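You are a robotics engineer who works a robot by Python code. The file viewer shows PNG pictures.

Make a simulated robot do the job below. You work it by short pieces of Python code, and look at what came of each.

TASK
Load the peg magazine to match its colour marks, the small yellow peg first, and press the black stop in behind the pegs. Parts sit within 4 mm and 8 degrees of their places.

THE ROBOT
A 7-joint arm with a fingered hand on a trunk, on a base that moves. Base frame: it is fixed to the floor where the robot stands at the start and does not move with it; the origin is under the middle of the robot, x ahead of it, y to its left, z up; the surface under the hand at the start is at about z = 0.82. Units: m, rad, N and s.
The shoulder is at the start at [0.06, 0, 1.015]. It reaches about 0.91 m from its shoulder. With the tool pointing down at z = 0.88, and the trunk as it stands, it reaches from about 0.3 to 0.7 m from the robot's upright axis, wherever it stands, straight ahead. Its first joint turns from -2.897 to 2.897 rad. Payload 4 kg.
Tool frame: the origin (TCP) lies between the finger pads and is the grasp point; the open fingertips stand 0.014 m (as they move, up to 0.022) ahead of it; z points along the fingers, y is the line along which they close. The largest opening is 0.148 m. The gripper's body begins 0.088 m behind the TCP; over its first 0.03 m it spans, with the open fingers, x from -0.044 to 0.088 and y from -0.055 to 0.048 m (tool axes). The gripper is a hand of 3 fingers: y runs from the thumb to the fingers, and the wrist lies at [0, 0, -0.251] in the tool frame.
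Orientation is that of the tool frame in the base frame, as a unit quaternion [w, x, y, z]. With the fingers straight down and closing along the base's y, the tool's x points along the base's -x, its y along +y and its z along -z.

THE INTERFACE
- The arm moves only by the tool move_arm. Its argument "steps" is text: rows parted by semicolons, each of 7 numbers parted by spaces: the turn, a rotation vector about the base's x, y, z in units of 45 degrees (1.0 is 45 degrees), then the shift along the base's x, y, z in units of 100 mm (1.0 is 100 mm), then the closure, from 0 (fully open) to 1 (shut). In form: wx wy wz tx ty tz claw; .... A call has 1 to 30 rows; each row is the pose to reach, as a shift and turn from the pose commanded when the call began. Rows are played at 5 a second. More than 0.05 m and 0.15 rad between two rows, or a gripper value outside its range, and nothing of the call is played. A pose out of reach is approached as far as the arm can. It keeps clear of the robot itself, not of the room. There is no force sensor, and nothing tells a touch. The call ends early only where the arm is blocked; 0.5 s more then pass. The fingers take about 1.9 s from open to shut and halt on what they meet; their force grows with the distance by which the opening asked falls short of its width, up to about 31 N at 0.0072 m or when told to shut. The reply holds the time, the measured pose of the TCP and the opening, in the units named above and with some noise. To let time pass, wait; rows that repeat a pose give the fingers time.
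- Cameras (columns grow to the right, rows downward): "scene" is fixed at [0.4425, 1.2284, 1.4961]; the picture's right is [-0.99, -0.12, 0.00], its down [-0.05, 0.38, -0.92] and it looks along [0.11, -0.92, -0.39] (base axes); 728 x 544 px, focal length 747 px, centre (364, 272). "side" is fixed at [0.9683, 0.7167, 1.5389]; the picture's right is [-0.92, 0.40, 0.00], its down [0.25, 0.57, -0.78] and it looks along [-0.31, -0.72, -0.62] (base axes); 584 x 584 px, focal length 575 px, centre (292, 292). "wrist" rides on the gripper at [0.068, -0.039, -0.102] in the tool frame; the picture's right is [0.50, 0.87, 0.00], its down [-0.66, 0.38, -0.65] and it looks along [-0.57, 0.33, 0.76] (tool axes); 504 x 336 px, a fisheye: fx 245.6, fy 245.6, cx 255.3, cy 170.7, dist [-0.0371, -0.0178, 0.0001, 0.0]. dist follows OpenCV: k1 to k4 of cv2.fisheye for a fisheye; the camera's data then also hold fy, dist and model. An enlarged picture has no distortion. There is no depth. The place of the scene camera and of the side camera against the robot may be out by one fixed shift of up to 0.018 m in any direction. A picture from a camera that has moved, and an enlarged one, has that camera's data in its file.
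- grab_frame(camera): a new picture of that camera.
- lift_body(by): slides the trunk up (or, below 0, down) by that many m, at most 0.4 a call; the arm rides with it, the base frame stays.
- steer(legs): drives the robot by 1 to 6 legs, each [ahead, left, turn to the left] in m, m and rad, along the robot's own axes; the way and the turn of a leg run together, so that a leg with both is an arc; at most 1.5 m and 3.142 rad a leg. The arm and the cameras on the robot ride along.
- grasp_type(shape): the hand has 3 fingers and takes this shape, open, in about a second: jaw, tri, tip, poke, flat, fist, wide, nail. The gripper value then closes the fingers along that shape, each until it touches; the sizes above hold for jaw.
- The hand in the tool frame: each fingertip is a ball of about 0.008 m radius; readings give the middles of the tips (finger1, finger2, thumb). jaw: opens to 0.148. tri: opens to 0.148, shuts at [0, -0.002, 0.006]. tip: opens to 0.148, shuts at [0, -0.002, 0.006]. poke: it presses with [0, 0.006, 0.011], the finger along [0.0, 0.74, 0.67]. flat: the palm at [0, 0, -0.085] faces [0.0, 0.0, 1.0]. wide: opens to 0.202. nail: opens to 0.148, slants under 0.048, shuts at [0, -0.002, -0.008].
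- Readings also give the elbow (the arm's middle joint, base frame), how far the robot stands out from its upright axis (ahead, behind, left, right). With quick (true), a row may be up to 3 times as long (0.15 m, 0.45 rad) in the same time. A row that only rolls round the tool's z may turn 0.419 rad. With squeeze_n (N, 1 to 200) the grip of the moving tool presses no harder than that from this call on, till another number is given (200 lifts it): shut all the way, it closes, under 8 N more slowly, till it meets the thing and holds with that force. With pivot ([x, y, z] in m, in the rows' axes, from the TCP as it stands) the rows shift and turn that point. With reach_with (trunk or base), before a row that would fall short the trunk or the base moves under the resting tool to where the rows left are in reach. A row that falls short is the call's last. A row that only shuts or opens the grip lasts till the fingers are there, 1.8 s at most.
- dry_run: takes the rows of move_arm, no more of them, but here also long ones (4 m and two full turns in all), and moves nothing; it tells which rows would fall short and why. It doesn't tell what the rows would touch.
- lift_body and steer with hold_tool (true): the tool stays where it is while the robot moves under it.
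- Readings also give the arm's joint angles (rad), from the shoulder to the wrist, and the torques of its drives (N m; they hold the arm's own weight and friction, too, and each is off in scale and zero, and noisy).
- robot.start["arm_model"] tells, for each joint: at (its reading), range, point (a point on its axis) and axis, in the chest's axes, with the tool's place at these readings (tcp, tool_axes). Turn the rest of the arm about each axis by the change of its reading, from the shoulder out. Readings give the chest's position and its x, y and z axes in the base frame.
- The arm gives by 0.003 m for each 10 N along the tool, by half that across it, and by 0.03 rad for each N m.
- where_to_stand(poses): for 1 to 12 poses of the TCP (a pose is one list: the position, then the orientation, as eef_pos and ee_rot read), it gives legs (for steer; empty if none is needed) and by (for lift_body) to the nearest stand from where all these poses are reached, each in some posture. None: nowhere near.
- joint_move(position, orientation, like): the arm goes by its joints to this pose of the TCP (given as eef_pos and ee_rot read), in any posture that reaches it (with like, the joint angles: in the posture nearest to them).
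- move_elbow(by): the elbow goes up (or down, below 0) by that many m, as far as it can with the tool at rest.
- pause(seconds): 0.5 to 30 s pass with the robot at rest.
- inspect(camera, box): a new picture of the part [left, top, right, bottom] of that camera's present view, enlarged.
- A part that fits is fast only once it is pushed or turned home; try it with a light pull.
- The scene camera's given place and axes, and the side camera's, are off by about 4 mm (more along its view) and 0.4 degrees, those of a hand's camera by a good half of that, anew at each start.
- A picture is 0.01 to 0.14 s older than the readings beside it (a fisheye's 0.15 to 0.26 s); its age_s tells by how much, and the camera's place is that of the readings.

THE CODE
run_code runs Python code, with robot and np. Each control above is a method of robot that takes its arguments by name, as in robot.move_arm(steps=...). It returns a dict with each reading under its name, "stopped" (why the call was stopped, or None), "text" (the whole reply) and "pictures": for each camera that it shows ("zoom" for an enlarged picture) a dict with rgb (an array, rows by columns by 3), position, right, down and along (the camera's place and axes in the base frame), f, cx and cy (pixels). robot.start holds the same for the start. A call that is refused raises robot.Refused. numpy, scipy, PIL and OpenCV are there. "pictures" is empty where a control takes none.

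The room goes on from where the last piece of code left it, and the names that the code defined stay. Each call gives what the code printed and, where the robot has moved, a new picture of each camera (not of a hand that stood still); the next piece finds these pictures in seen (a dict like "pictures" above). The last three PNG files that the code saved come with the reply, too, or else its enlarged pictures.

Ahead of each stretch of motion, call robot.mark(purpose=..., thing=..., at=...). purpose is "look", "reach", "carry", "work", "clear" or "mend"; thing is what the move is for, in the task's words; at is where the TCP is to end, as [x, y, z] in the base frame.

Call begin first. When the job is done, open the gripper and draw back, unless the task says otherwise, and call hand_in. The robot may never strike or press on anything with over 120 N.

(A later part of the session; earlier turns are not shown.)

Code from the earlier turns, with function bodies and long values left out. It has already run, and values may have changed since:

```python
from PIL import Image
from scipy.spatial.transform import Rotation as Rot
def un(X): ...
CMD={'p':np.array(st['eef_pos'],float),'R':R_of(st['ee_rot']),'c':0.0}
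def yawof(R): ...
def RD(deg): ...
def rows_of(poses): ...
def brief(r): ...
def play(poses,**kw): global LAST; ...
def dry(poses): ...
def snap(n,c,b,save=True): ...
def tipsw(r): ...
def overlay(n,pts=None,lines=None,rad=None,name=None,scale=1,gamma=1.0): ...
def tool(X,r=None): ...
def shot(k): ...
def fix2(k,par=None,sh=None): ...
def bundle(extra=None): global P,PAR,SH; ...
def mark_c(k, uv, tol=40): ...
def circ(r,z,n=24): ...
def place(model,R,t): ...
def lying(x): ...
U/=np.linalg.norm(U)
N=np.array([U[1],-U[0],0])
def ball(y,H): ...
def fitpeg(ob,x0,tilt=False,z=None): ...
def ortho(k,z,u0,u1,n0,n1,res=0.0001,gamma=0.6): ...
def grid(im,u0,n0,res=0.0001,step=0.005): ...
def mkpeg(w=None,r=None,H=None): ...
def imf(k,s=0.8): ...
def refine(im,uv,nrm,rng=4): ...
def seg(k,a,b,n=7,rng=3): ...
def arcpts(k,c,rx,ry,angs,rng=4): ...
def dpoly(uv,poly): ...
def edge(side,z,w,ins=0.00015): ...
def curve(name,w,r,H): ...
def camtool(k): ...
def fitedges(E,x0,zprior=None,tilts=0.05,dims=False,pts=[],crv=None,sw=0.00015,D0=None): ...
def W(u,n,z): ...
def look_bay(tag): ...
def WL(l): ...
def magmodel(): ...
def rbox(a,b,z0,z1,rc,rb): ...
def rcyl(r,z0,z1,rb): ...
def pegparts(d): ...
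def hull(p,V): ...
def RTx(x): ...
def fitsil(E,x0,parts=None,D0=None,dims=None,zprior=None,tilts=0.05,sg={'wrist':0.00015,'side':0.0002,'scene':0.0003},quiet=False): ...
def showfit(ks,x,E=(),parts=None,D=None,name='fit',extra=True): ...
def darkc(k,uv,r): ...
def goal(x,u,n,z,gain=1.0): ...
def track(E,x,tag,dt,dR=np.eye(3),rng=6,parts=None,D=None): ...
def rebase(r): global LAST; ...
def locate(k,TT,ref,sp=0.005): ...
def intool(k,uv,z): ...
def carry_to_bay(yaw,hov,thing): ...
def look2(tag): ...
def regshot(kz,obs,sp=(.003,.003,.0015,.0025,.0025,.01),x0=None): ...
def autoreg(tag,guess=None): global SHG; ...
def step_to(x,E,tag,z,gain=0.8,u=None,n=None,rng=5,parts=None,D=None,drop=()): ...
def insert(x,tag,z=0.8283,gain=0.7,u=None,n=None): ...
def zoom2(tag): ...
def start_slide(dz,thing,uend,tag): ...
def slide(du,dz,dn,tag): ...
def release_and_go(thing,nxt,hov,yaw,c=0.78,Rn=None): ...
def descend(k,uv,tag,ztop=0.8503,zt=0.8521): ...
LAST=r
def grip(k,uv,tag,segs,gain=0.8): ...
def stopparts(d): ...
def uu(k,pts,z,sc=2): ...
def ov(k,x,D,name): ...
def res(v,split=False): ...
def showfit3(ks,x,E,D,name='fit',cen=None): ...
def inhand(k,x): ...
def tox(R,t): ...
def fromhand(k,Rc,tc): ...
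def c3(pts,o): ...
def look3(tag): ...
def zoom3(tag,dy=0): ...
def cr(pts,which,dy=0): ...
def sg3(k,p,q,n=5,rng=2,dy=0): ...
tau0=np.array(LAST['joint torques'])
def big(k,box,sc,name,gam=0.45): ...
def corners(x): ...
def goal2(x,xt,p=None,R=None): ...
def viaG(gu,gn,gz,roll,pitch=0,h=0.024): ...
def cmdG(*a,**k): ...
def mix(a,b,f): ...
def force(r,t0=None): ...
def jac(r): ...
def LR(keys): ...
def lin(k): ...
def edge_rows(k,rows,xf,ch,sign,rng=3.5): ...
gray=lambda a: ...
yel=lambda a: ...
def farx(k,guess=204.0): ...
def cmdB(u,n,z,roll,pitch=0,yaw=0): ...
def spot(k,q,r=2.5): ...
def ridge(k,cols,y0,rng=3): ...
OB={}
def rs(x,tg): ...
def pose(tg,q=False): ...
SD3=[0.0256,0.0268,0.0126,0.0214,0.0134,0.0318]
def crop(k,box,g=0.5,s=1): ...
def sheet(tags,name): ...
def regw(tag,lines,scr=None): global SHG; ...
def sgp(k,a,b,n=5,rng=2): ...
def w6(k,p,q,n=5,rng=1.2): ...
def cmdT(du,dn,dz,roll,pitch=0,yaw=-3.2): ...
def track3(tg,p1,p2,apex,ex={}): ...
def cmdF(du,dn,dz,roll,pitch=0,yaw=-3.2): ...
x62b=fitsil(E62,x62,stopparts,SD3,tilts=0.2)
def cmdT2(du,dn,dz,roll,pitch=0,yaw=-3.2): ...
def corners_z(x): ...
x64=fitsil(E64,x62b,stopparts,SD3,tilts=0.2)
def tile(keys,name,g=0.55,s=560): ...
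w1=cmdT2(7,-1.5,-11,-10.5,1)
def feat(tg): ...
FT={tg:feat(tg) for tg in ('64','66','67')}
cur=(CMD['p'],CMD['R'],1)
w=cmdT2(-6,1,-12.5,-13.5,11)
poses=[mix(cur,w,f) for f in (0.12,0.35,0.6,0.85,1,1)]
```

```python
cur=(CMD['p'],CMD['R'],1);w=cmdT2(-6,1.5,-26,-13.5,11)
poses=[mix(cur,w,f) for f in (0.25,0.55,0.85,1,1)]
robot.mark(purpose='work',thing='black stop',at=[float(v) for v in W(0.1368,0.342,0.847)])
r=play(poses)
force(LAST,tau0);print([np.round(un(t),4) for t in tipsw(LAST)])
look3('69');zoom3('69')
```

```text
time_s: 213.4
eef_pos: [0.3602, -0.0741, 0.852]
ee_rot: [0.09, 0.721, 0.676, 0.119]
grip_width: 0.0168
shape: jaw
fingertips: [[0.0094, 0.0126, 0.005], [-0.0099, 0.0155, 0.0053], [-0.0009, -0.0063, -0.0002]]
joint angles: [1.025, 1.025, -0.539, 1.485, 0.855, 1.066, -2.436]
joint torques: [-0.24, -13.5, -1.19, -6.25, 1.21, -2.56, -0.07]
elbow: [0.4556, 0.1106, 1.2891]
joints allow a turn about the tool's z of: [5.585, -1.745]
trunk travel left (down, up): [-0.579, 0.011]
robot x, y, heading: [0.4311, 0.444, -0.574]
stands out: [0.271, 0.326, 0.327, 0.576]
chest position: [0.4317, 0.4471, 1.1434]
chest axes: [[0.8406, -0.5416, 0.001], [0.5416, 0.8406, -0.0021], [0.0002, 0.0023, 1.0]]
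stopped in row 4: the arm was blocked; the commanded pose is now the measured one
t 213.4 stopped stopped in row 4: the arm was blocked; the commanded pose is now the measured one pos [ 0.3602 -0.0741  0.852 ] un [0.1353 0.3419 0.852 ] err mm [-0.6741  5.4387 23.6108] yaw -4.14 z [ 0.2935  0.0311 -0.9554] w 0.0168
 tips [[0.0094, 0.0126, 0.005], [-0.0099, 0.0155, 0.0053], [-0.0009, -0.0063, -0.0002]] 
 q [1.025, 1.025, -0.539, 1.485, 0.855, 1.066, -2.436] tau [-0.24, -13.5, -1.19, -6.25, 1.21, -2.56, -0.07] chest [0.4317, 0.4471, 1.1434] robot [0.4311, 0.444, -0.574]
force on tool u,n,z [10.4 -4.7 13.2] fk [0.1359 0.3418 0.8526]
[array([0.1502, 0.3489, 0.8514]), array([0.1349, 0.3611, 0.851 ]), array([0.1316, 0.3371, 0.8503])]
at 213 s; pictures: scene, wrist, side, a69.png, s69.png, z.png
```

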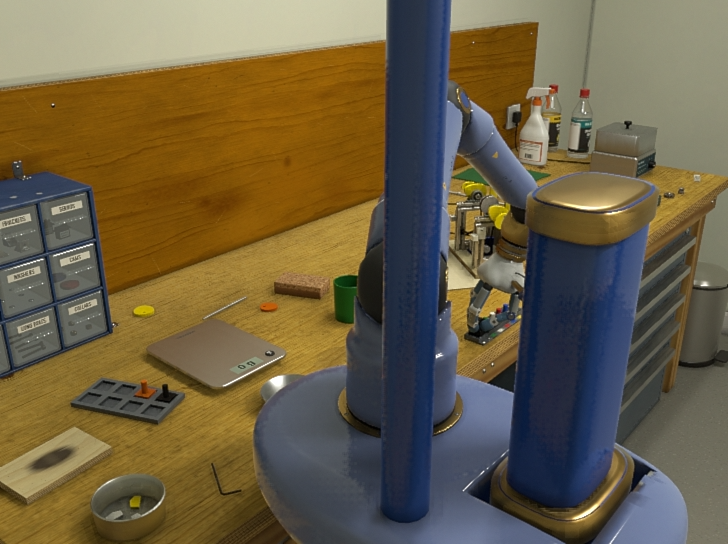

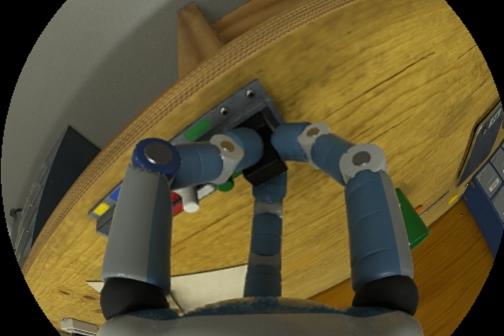

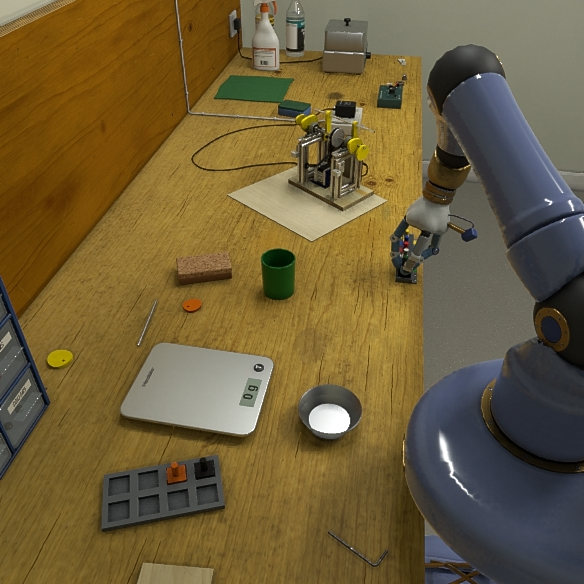

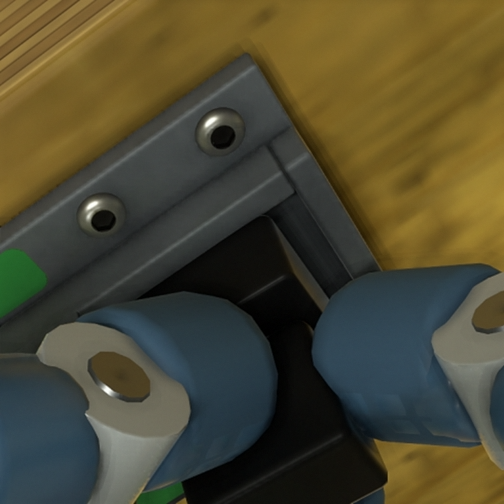

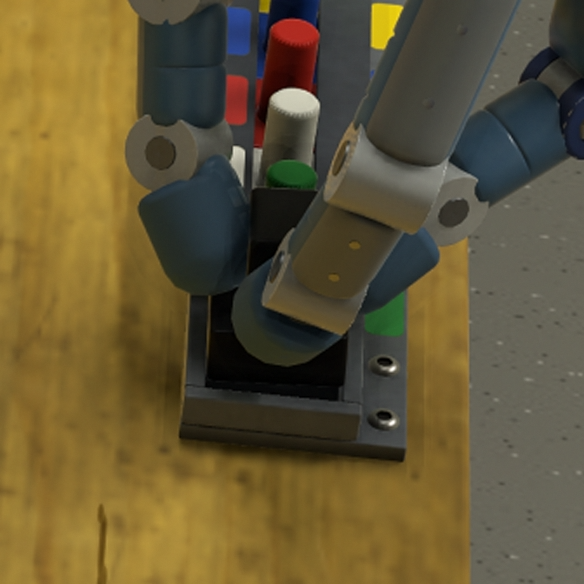

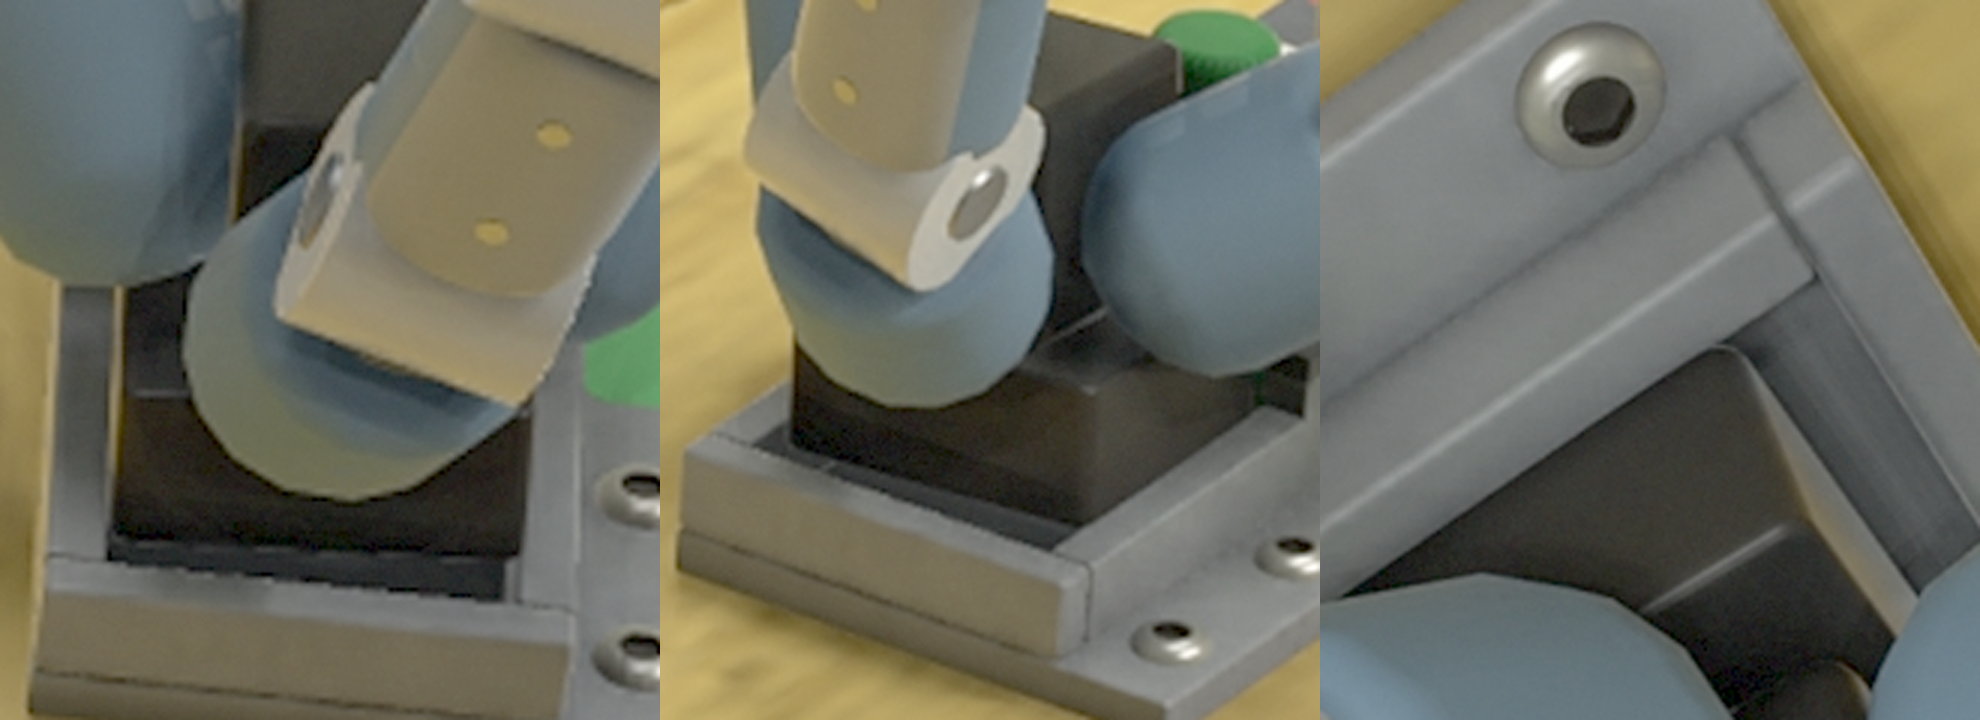

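```python
rebase(LAST)
E69=[('c69','b',sg3('c69',(794,360),(791,435))),('c69','b',sg3('c69',(820,453),(1060,518),7)),
('s69','b',sg3('s69',(135,536),(490,557),8,1.5)),('s69','b',sg3('s69',(531,430),(521,540))),('s69','b',sg3('s69',(123,300),(113,520))),
('c69','s',sg3('c69',(1060,15),(1145,37))),('c69','s',sg3('c69',(1180,55),(1180,88),3)),('s69','s',seg('s69',(259,187),(305,189),6,2))]
x69=fitsil(E69,x62b,stopparts,SD3,tilts=0.3);corners_z(x69)
showfit3(['s69','c69'],x69,E69,SD3)
snap('p69','scene',[465,290,535,350]);
ims=[crop(k,(230,0,350,230),0.6,3) for k in ('s57','s64','s67','s68','s69')];Image.fromarray(np.hstack(ims)).save('pg.png')
```

```text
t 213.4 stopped stopped in row 4: the arm was blocked; the commanded pose is now the measured one pos [ 0.3602 -0.0741  0.852 ] un [0.1353 0.3419 0.852 ] err mm [0. 0. 0.] yaw -4.14 z [ 0.2935  0.0311 -0.9554] w 0.0168
 tips [[0.0094, 0.0126, 0.005], [-0.0099, 0.0155, 0.0053], [-0.0009, -0.0063, -0.0002]] 
 q [1.025, 1.025, -0.539, 1.485, 0.855, 1.066, -2.436] tau [-0.24, -13.5, -1.19, -6.25, 1.21, -2.56, -0.07] chest [0.4317, 0.4471, 1.1434] robot [0.4311, 0.444, -0.574]
un mm [135.8631 346.7339 828.8619] yaw-mag -0.14 tilt about u,n [4.3178 5.4602] dims [] rms 0.60
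  res [('c69', 'b', 0.09, 0.04), ('c69', 'b', 0.03, 0.03), ('s69', 'b', 0.07, 0.08), ('s69', 'b', -0.0, 0.05), ('s69', 'b', 0.0, 0.07), ('c69', 's', 0.03, 0.01), ('c69', 's', 0.17, 0.32), ('s69', 's', 0.1, 0.21)]
u 135.67 n(at rim) 346.88 yaw -0.14 roll 4.32 pitch 5.46 far z f/r 826.64 829.07 near 828.65 831.08
at 213 s; pictures: fit.png, p69.png, pg.png
```

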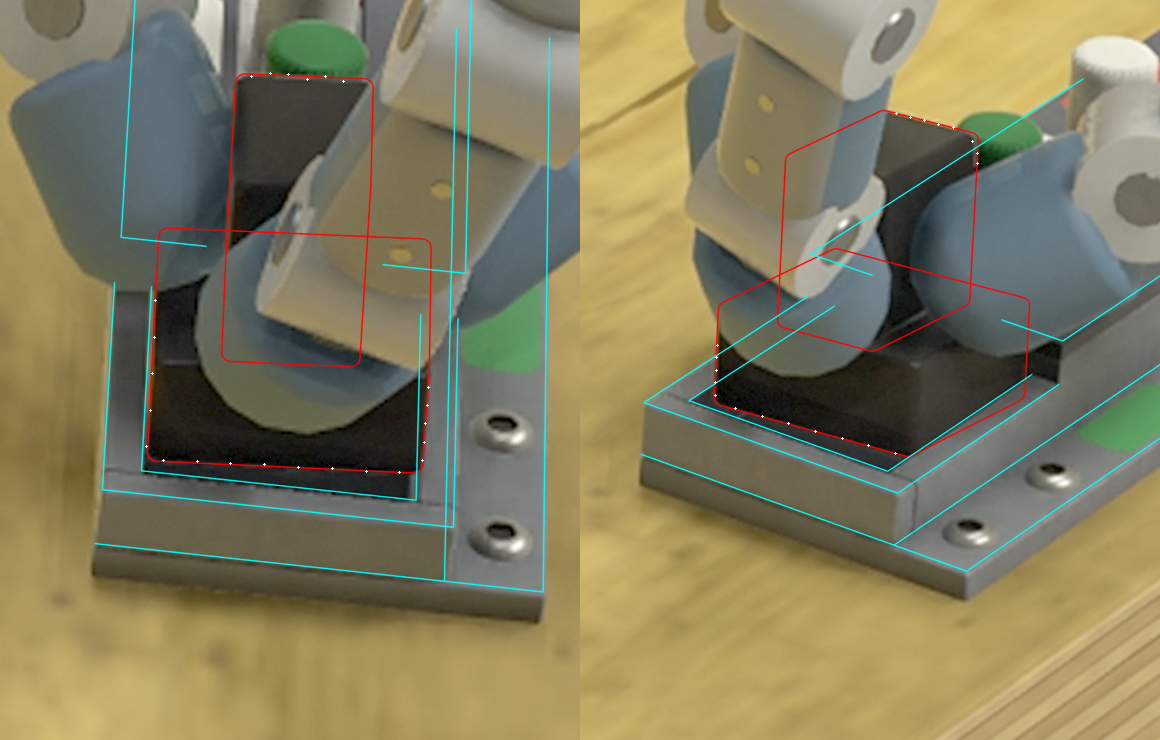

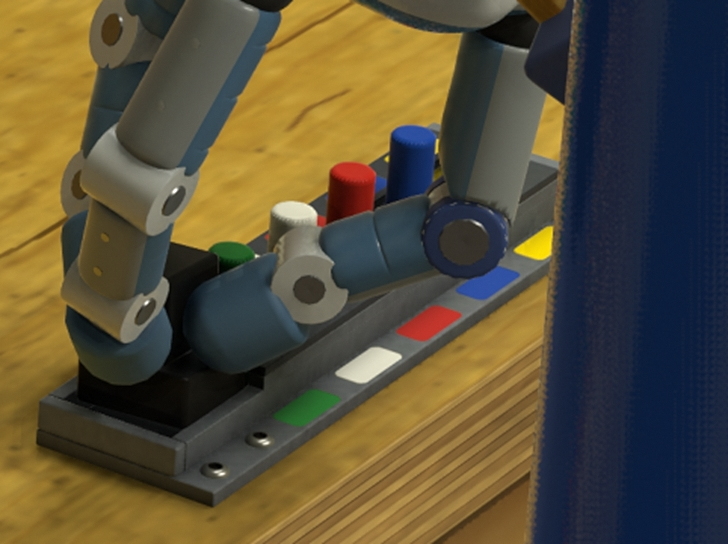

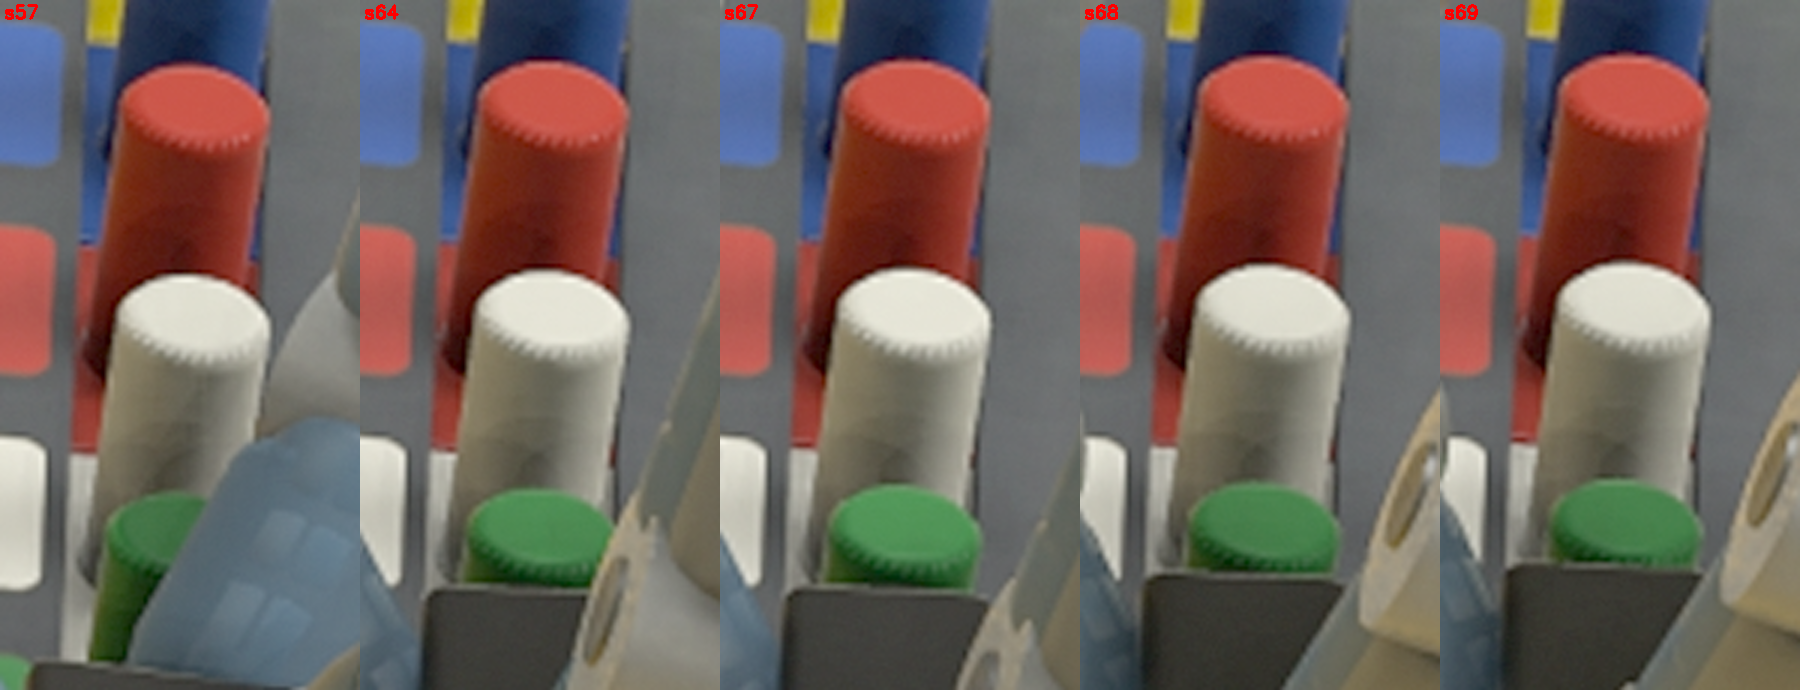

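```python
TBn=np.array([-0.0009,-0.0063,-0.0002]);T0=CMD['p']+CMD['R']@TBn
rv=Rot.from_matrix(CMD['R']@RD(-3.2).T).as_rotvec();print('hand roll,pitch',np.degrees(rv@U),np.degrees(rv@N),np.degrees(rv[2]))
def cmdT3(du,dn,dz,roll,pitch=0,yaw=-3.2):
    R=Rot.from_rotvec(np.radians(roll)*U+np.radians(pitch)*N).as_matrix()@RD(yaw)
    return (T0+(du*U+dn*N+np.array([0,0,dz]))/1000-R@TBn,R,1)
cur=(CMD['p'],CMD['R'],1);w=cmdT3(7,-4.5,3.0,-12,3)
poses=[mix(cur,w,f) for f in (0.15,0.4,0.7,0.92,1,1)]
robot.mark(purpose='mend',thing='black stop',at=[float(v) for v in W(0.139,0.341,0.851)])
r=play(poses)
force(LAST,tau0);print([np.round(un(t),4) for t in tipsw(LAST)])
look3('70');zoom3('70')
```

```text
hand roll,pitch -13.245984599076841 10.923777834944843 -0.48626228019700174
t 215.0 stopped None pos [ 0.3612 -0.0705  0.8519] un [0.1389 0.3408 0.8519] err mm [ 0.7989 -4.8295 -2.4622] yaw -2.60 z [ 0.2102 -0.0772 -0.9746] w 0.0163
 tips [[0.01, 0.0105, 0.0051], [-0.0102, 0.014, 0.0049], [-0.0003, -0.0067, 0.0006]] 
 q [0.979, 0.93, -0.525, 1.672, 0.922, 0.846, -2.541] tau [3.46, -11.57, -4.74, -0.97, -1.25, -0.89, -0.06] chest [0.4321, 0.445, 1.1437] robot [0.431, 0.4443, -0.574]
force on tool u,n,z [0.7 6.6 8.8] fk [0.1396 0.3418 0.8521]
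[array([0.153 , 0.3458, 0.8485]), array([0.1372, 0.3587, 0.8508]), array([0.1353, 0.3355, 0.8499])]
at 215 s; pictures: scene, wrist, side, a70.png, s70.png, z.png
```

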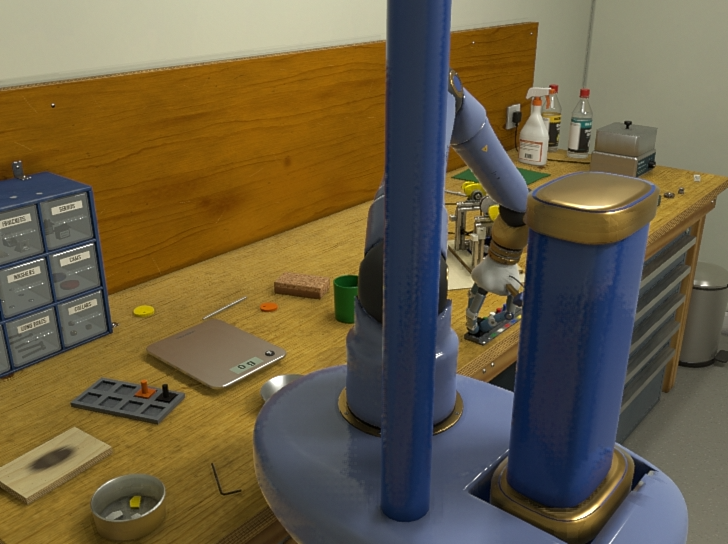

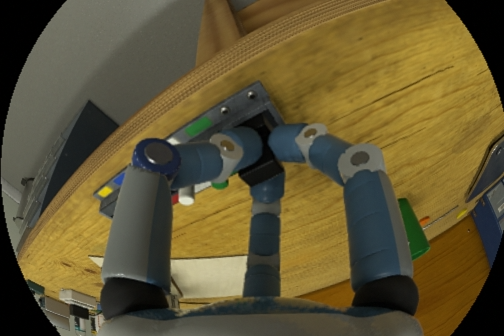

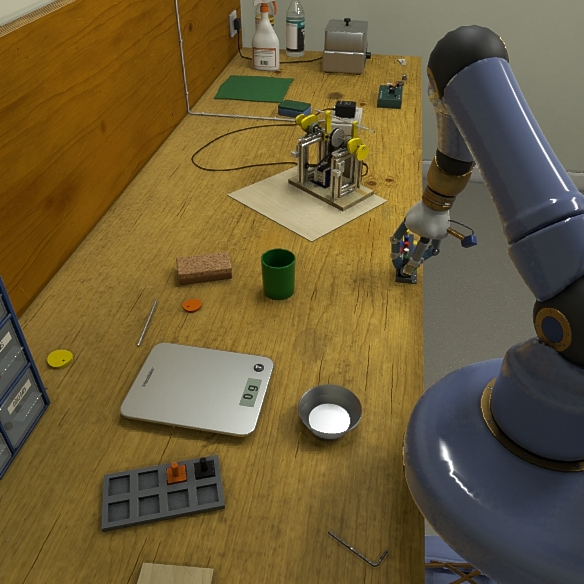

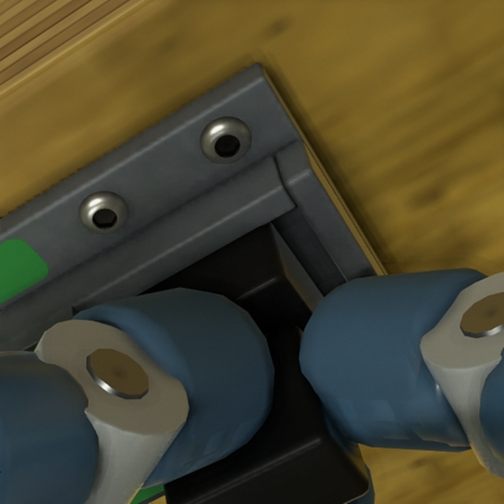

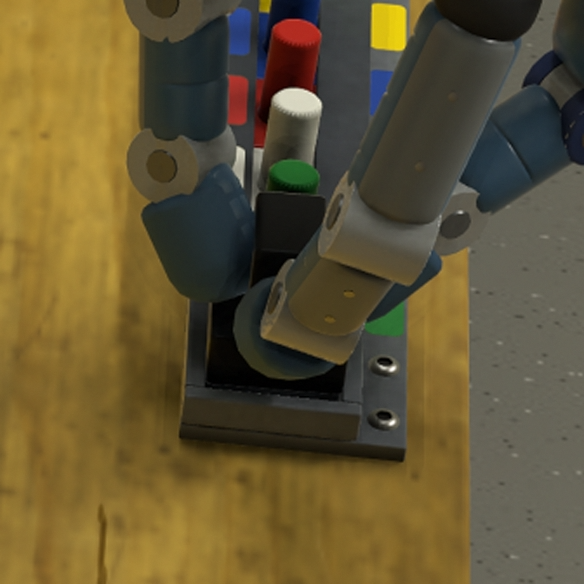

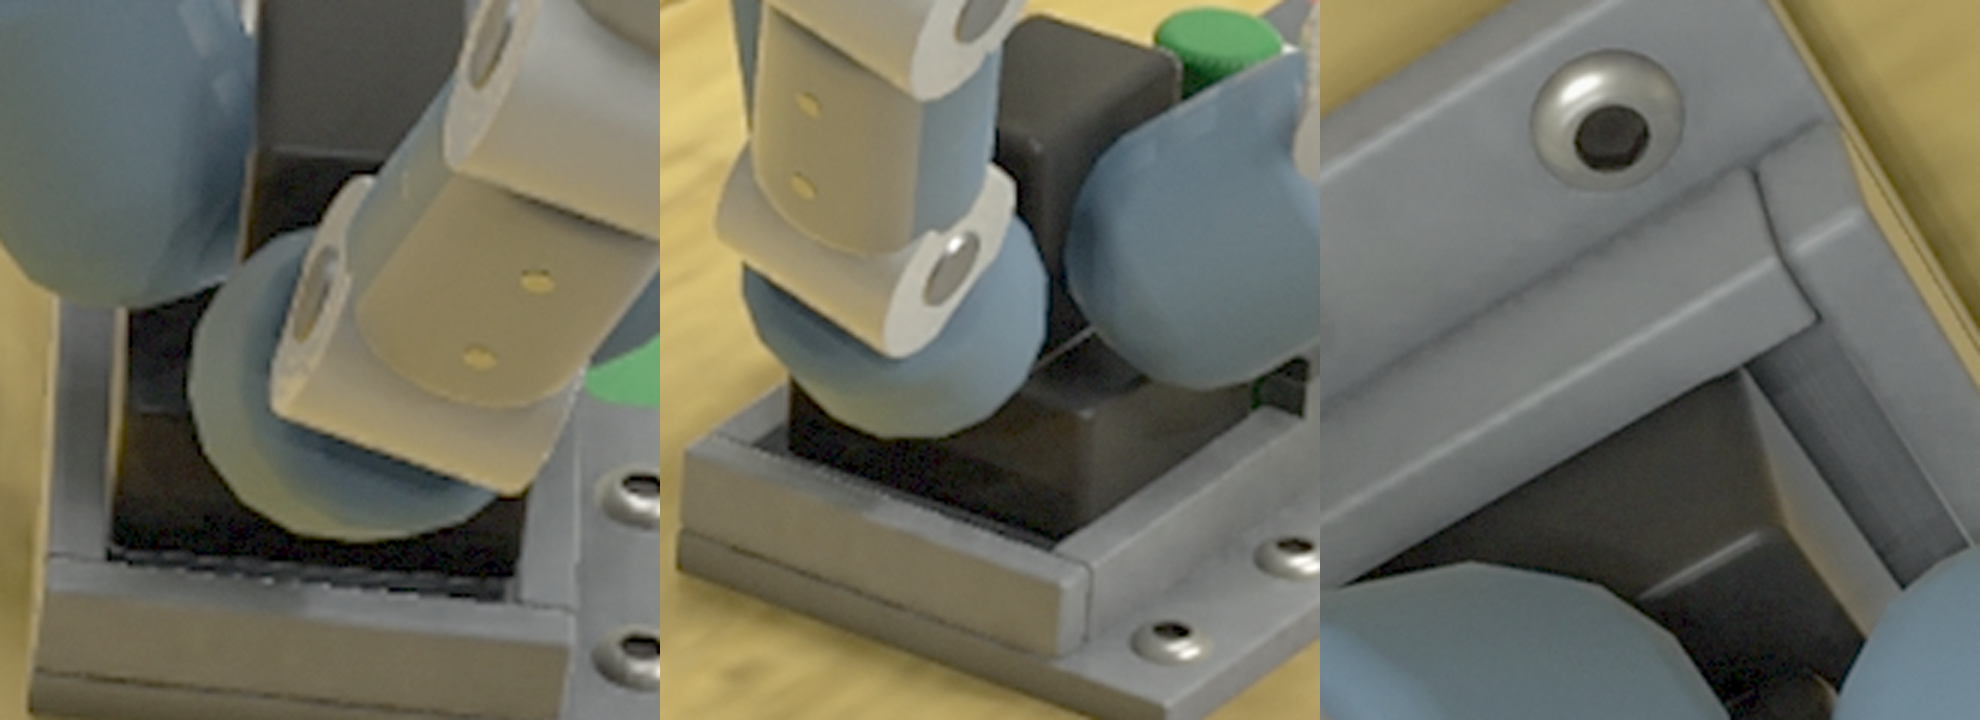

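```python
E70=[('c70','b',sg3('c70',(790,380),(789,442))),
('s70','b',sg3('s70',(135,549),(490,580),8,1.2)),('s70','b',sg3('s70',(526,505),(520,565))),('s70','b',sg3('s70',(128,320),(113,530))),
('c70','s',sg3('c70',(1055,19),(1150,47))),('c70','s',sg3('c70',(1180,65),(1179,95),3)),('c70','s',sg3('c70',(1003,33),(1025,19),3)),('s70','s',seg('s70',(264,193),(316,196),6,2))]
x70=fitsil(E70,x64,stopparts,SD3,tilts=0.3);corners_z(x70)
showfit3(['s70','c70'],x70,E70,SD3)
```

```text
un mm [136.0417 346.6438 828.3501] yaw-mag -1.10 tilt about u,n [2.7606 2.2512] dims [] rms 0.77
  res [('c70', 'b', 0.02, 0.07), ('s70', 'b', 0.17, 0.09), ('s70', 'b', 0.03, 0.08), ('s70', 'b', 0.05, 0.08), ('c70', 's', -0.03, 0.07), ('c70', 's', -0.01, 0.02), ('c70', 's', -0.13, 0.23), ('s70', 's', 0.26, 0.11)]
u 135.96 n(at rim) 346.74 yaw -1.10 roll 2.76 pitch 2.25 far z f/r 827.21 828.19 near 828.51 829.49
at 215 s; pictures: fit.png
```

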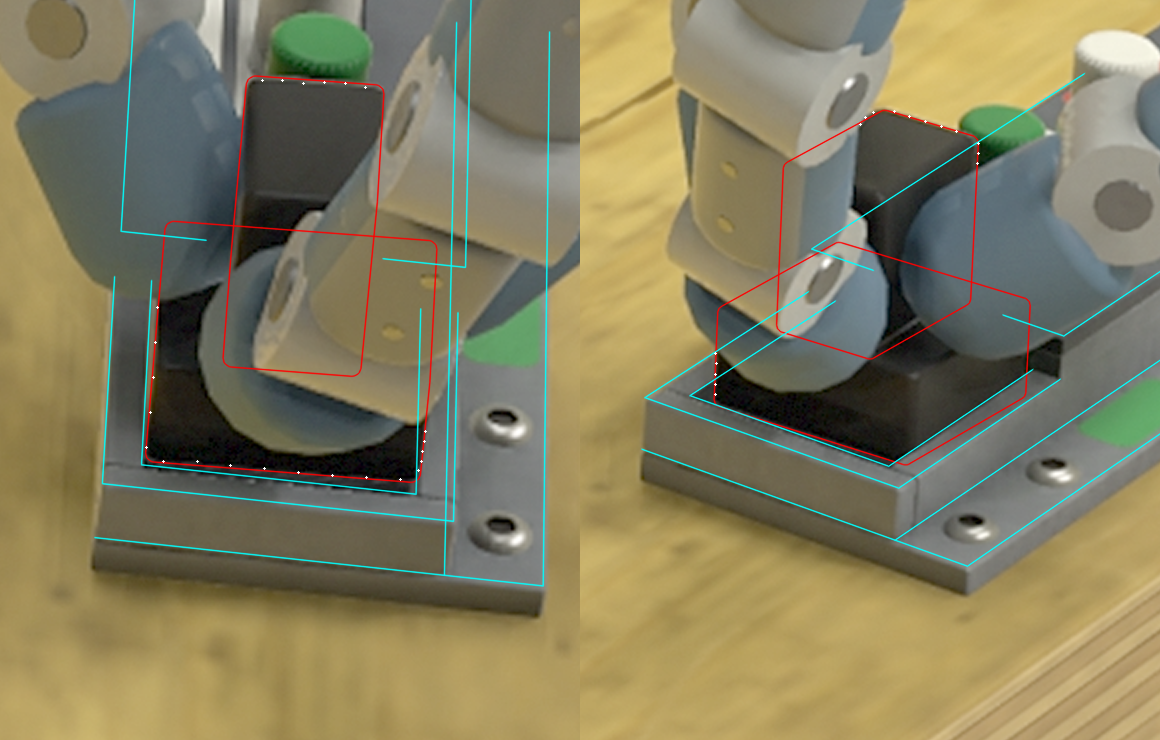

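```python
cur=(CMD['p'],CMD['R'],1);w=cmdT3(10,-5.5,5.0,-12,1.5)
poses=[mix(cur,w,f) for f in (0.4,0.85,1,1)]
robot.mark(purpose='mend',thing='black stop',at=[float(v) for v in W(0.1405,0.340,0.852)])
r=play(poses)
force(LAST,tau0);print([np.round(un(t),4) for t in tipsw(LAST)])
look3('71');zoom3('71')
```

```text
t 215.9 stopped None pos [ 0.3629 -0.0694  0.8536] un [0.1407 0.3416 0.8536] err mm [ 1.6765 -6.7918 -2.6603] yaw -2.48 z [ 0.1984 -0.0994 -0.9751] w 0.0162
 tips [[0.0098, 0.0102, 0.0041], [-0.0102, 0.014, 0.0049], [-0.0003, -0.0067, 0.0006]] 
 q [0.977, 0.908, -0.515, 1.71, 0.939, 0.805, -2.569] tau [2.61, -12.38, -4.09, -0.25, -1.33, -0.2, -0.03] chest [0.432, 0.4445, 1.1437] robot [0.431, 0.4443, -0.574]
force on tool u,n,z [-2.5  6.1  5.8] fk [0.1415 0.3418 0.8529]
[array([0.1544, 0.3463, 0.8508]), array([0.139 , 0.3595, 0.8526]), array([0.1371, 0.3363, 0.8517])]
at 216 s; pictures: scene, wrist, side, a71.png, s71.png, z.png
```

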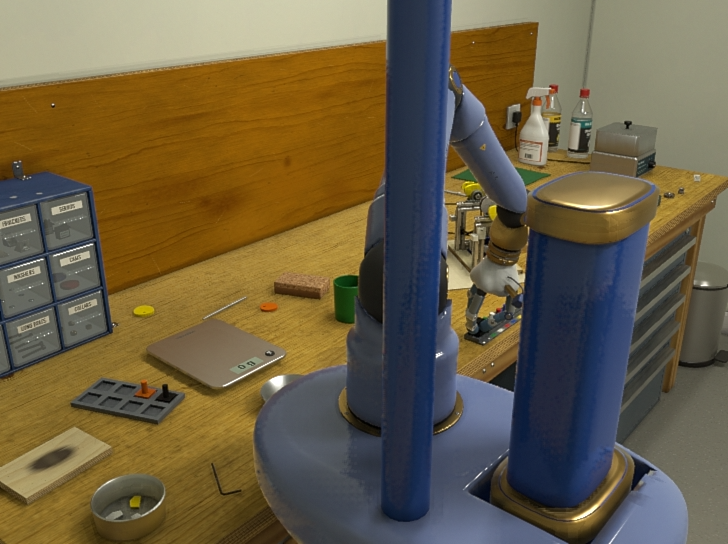

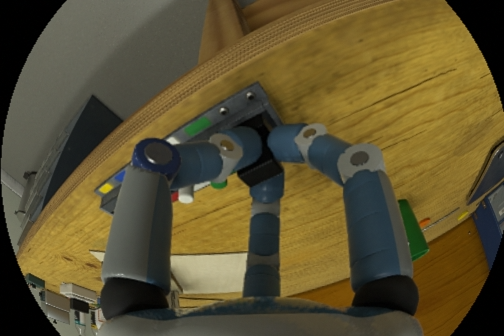

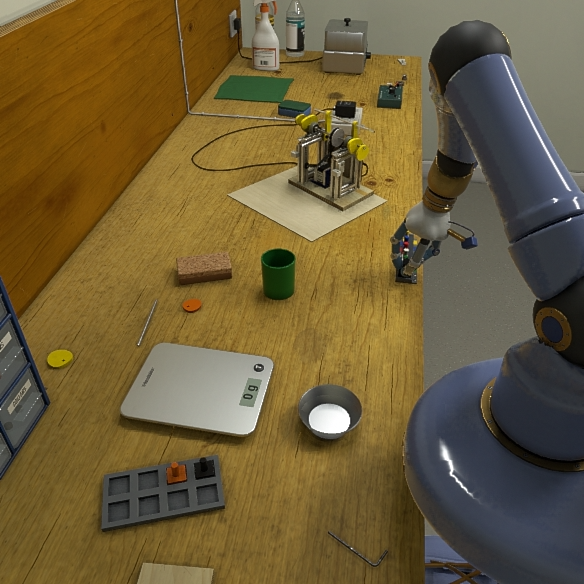

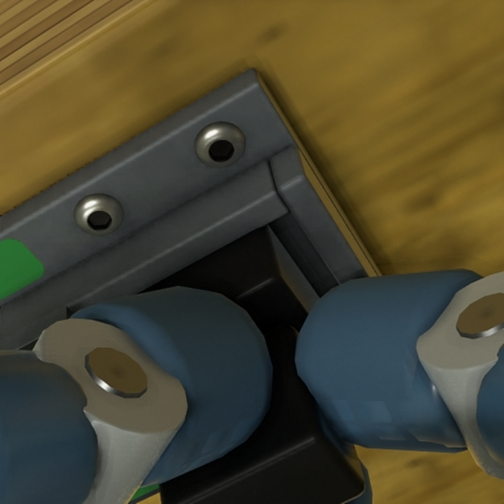

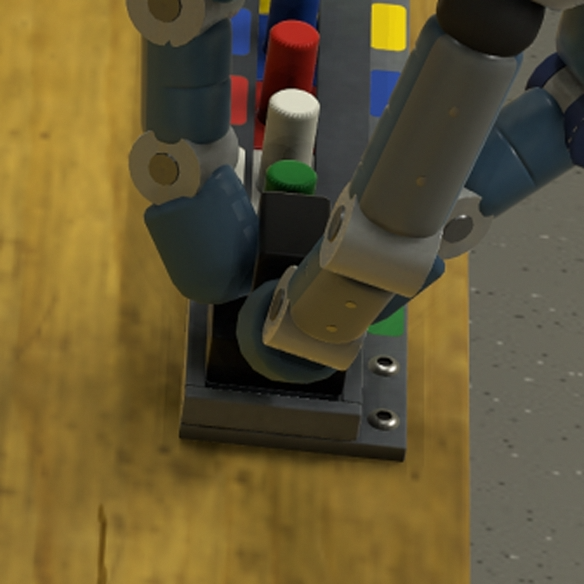

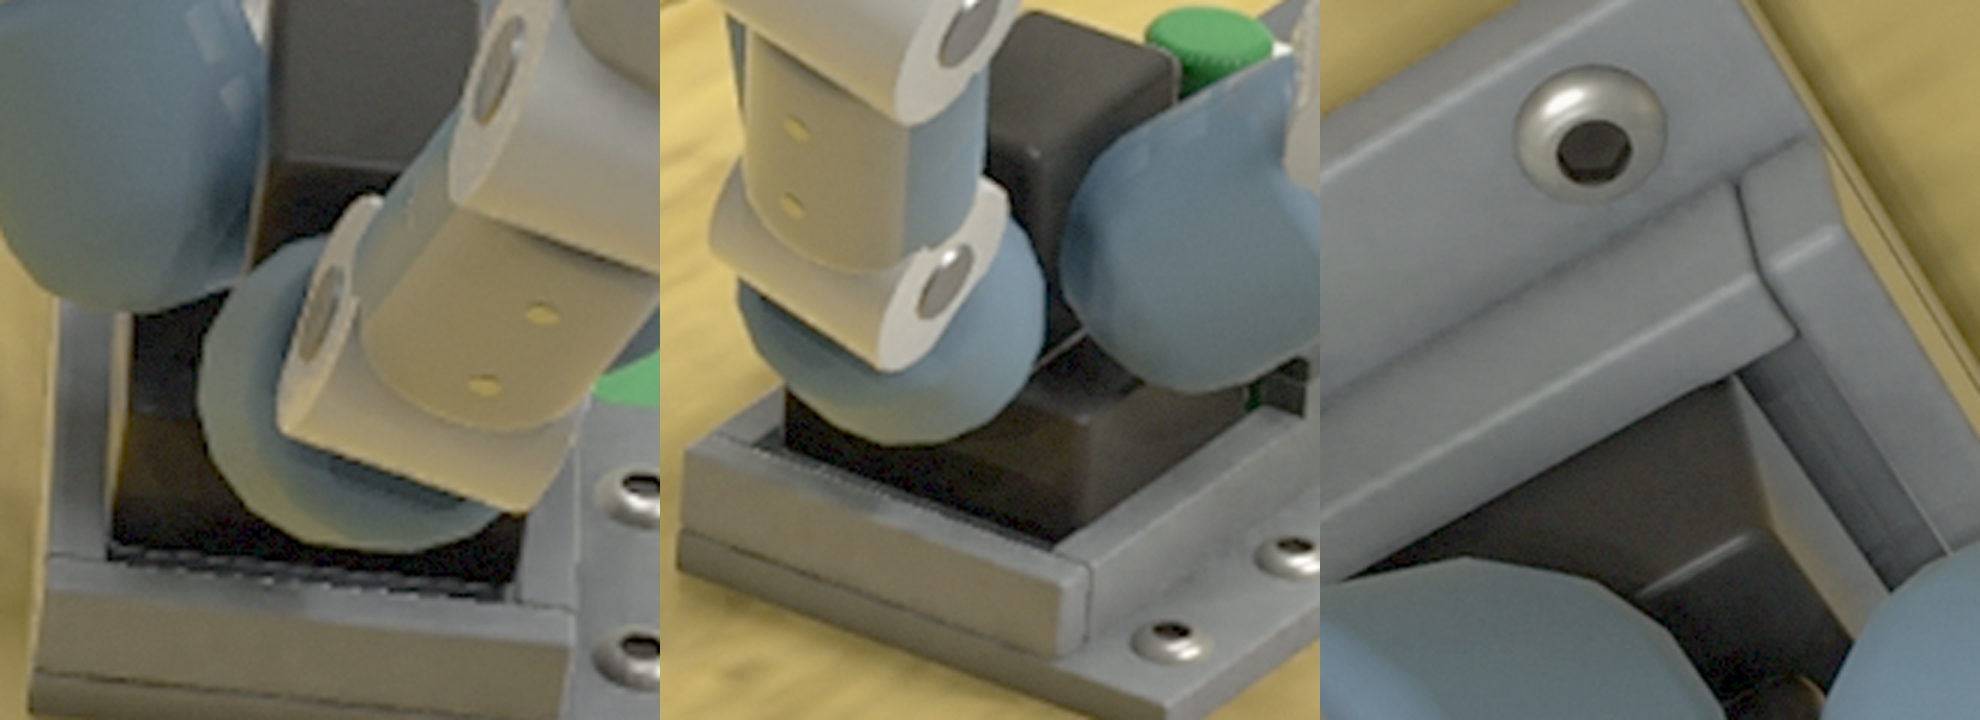

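```python
E71=[('c71','b',sg3('c71',(786,385),(784,442))),
('s71','b',sg3('s71',(135,545),(490,581),8,1.2)),('s71','b',sg3('s71',(526,520),(519,570))),('s71','b',sg3('s71',(131,325),(113,530))),
('c71','s',sg3('c71',(1052,15),(1140,45))),('c71','s',sg3('c71',(1178,65),(1177,95),3)),('c71','s',sg3('c71',(995,31),(1020,15),3)),('s71','s',seg('s71',(268,192),(322,197),6,2))]
x71=fitsil(E71,x70,stopparts,SD3,tilts=0.3);corners_z(x71)
showfit3(['s71','c71'],x71,E71,SD3)
print(spot('c71',cr([(1035,153)],'c')[0]),spot('c71',cr([(1082,420)],'c')[0]),OB['46']['p1'],OB['46']['p2'])
```

```text
un mm [136.7176 346.5923 829.2351] yaw-mag -1.87 tilt about u,n [1.6855 0.3989] dims [] rms 0.72
  res [('c71', 'b', 0.02, 0.09), ('s71', 'b', 0.15, 0.03), ('s71', 'b', 0.04, 0.06), ('s71', 'b', 0.06, 0.1), ('c71', 's', 0.13, 0.05), ('c71', 's', -0.07, 0.05), ('c71', 's', -0.24, 0.25), ('s71', 's', 0.19, 0.15)]
u 136.70 n(at rim) 346.65 yaw -1.87 roll 1.69 pitch 0.40 far z f/r 828.76 828.92 near 829.55 829.71
[264.4968 270.6326] [280.6527 359.3271] [264.7356 270.6981] [279.6221 359.7309]
at 216 s; pictures: fit.png
```

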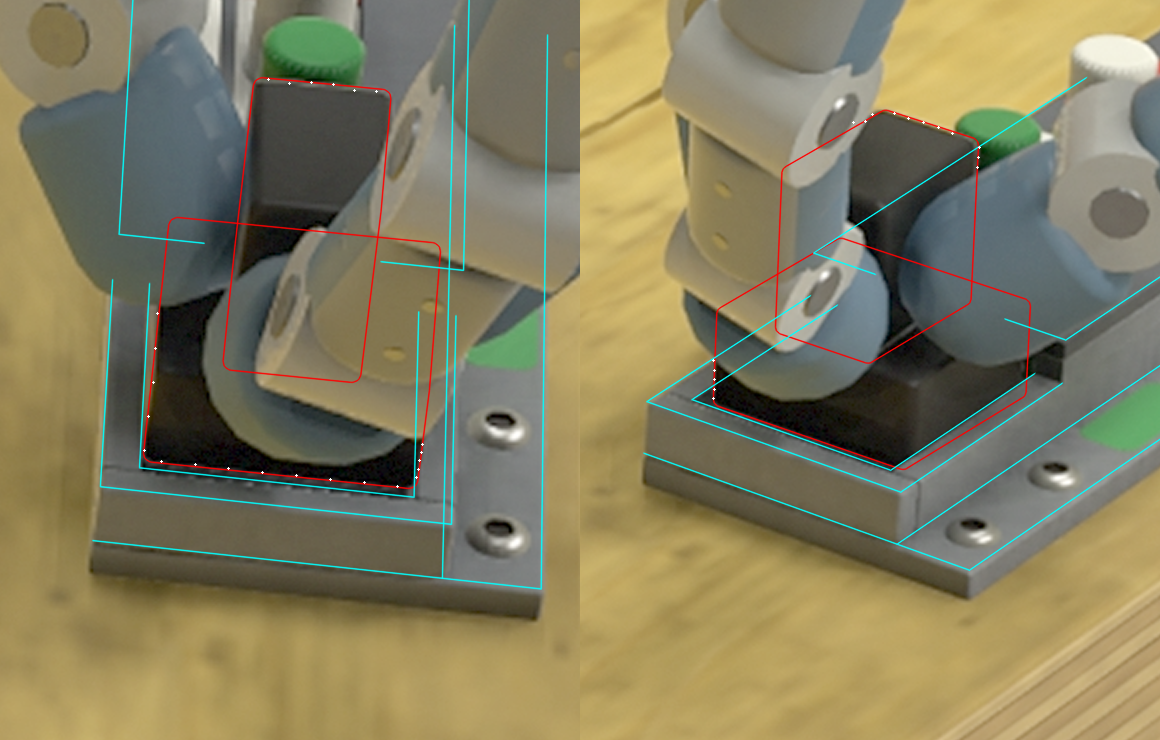

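```python
cur=(CMD['p'],CMD['R'],1);w1=cmdT3(9.5,-5,-2,-14,2);w=cmdT3(9.5,-5,-12,-14,2)
poses=[mix(cur,w1,0.45),w1,mix(w1,w,0.45),mix(w1,w,0.85),w,w,w]
robot.mark(purpose='work',thing='black stop',at=[float(v) for v in W(0.140,0.340,0.846)])
r=play(poses)
force(LAST,tau0);print([np.round(un(t),4) for t in tipsw(LAST)])
look3('72');zoom3('72')
```

```text
t 217.4 stopped None pos [ 0.3622 -0.0697  0.8508] un [0.1401 0.3412 0.8508] err mm [ 0.8679 -6.4149 11.3343] yaw -2.30 z [ 0.2307 -0.1254 -0.9649] w 0.0178
 tips [[0.0077, 0.011, 0.004], [-0.0116, 0.0148, 0.0051], [0.0001, -0.0041, -0.0009]] 
 q [1.023, 0.913, -0.482, 1.707, 0.97, 0.805, -2.62] tau [2.13, 5.25, -0.48, 5.53, -2.38, -1.64, -0.03] chest [0.4303, 0.4474, 1.1443] robot [0.431, 0.4444, -0.574]
force on tool u,n,z [ 0.3  3.8 43.9] fk [0.1397 0.338  0.851 ]
[array([0.1523, 0.3477, 0.8487]), array([0.1375, 0.3605, 0.8507]), array([0.1381, 0.3375, 0.8507])]
at 218 s; pictures: scene, wrist, side, a72.png, s72.png, z.png
```

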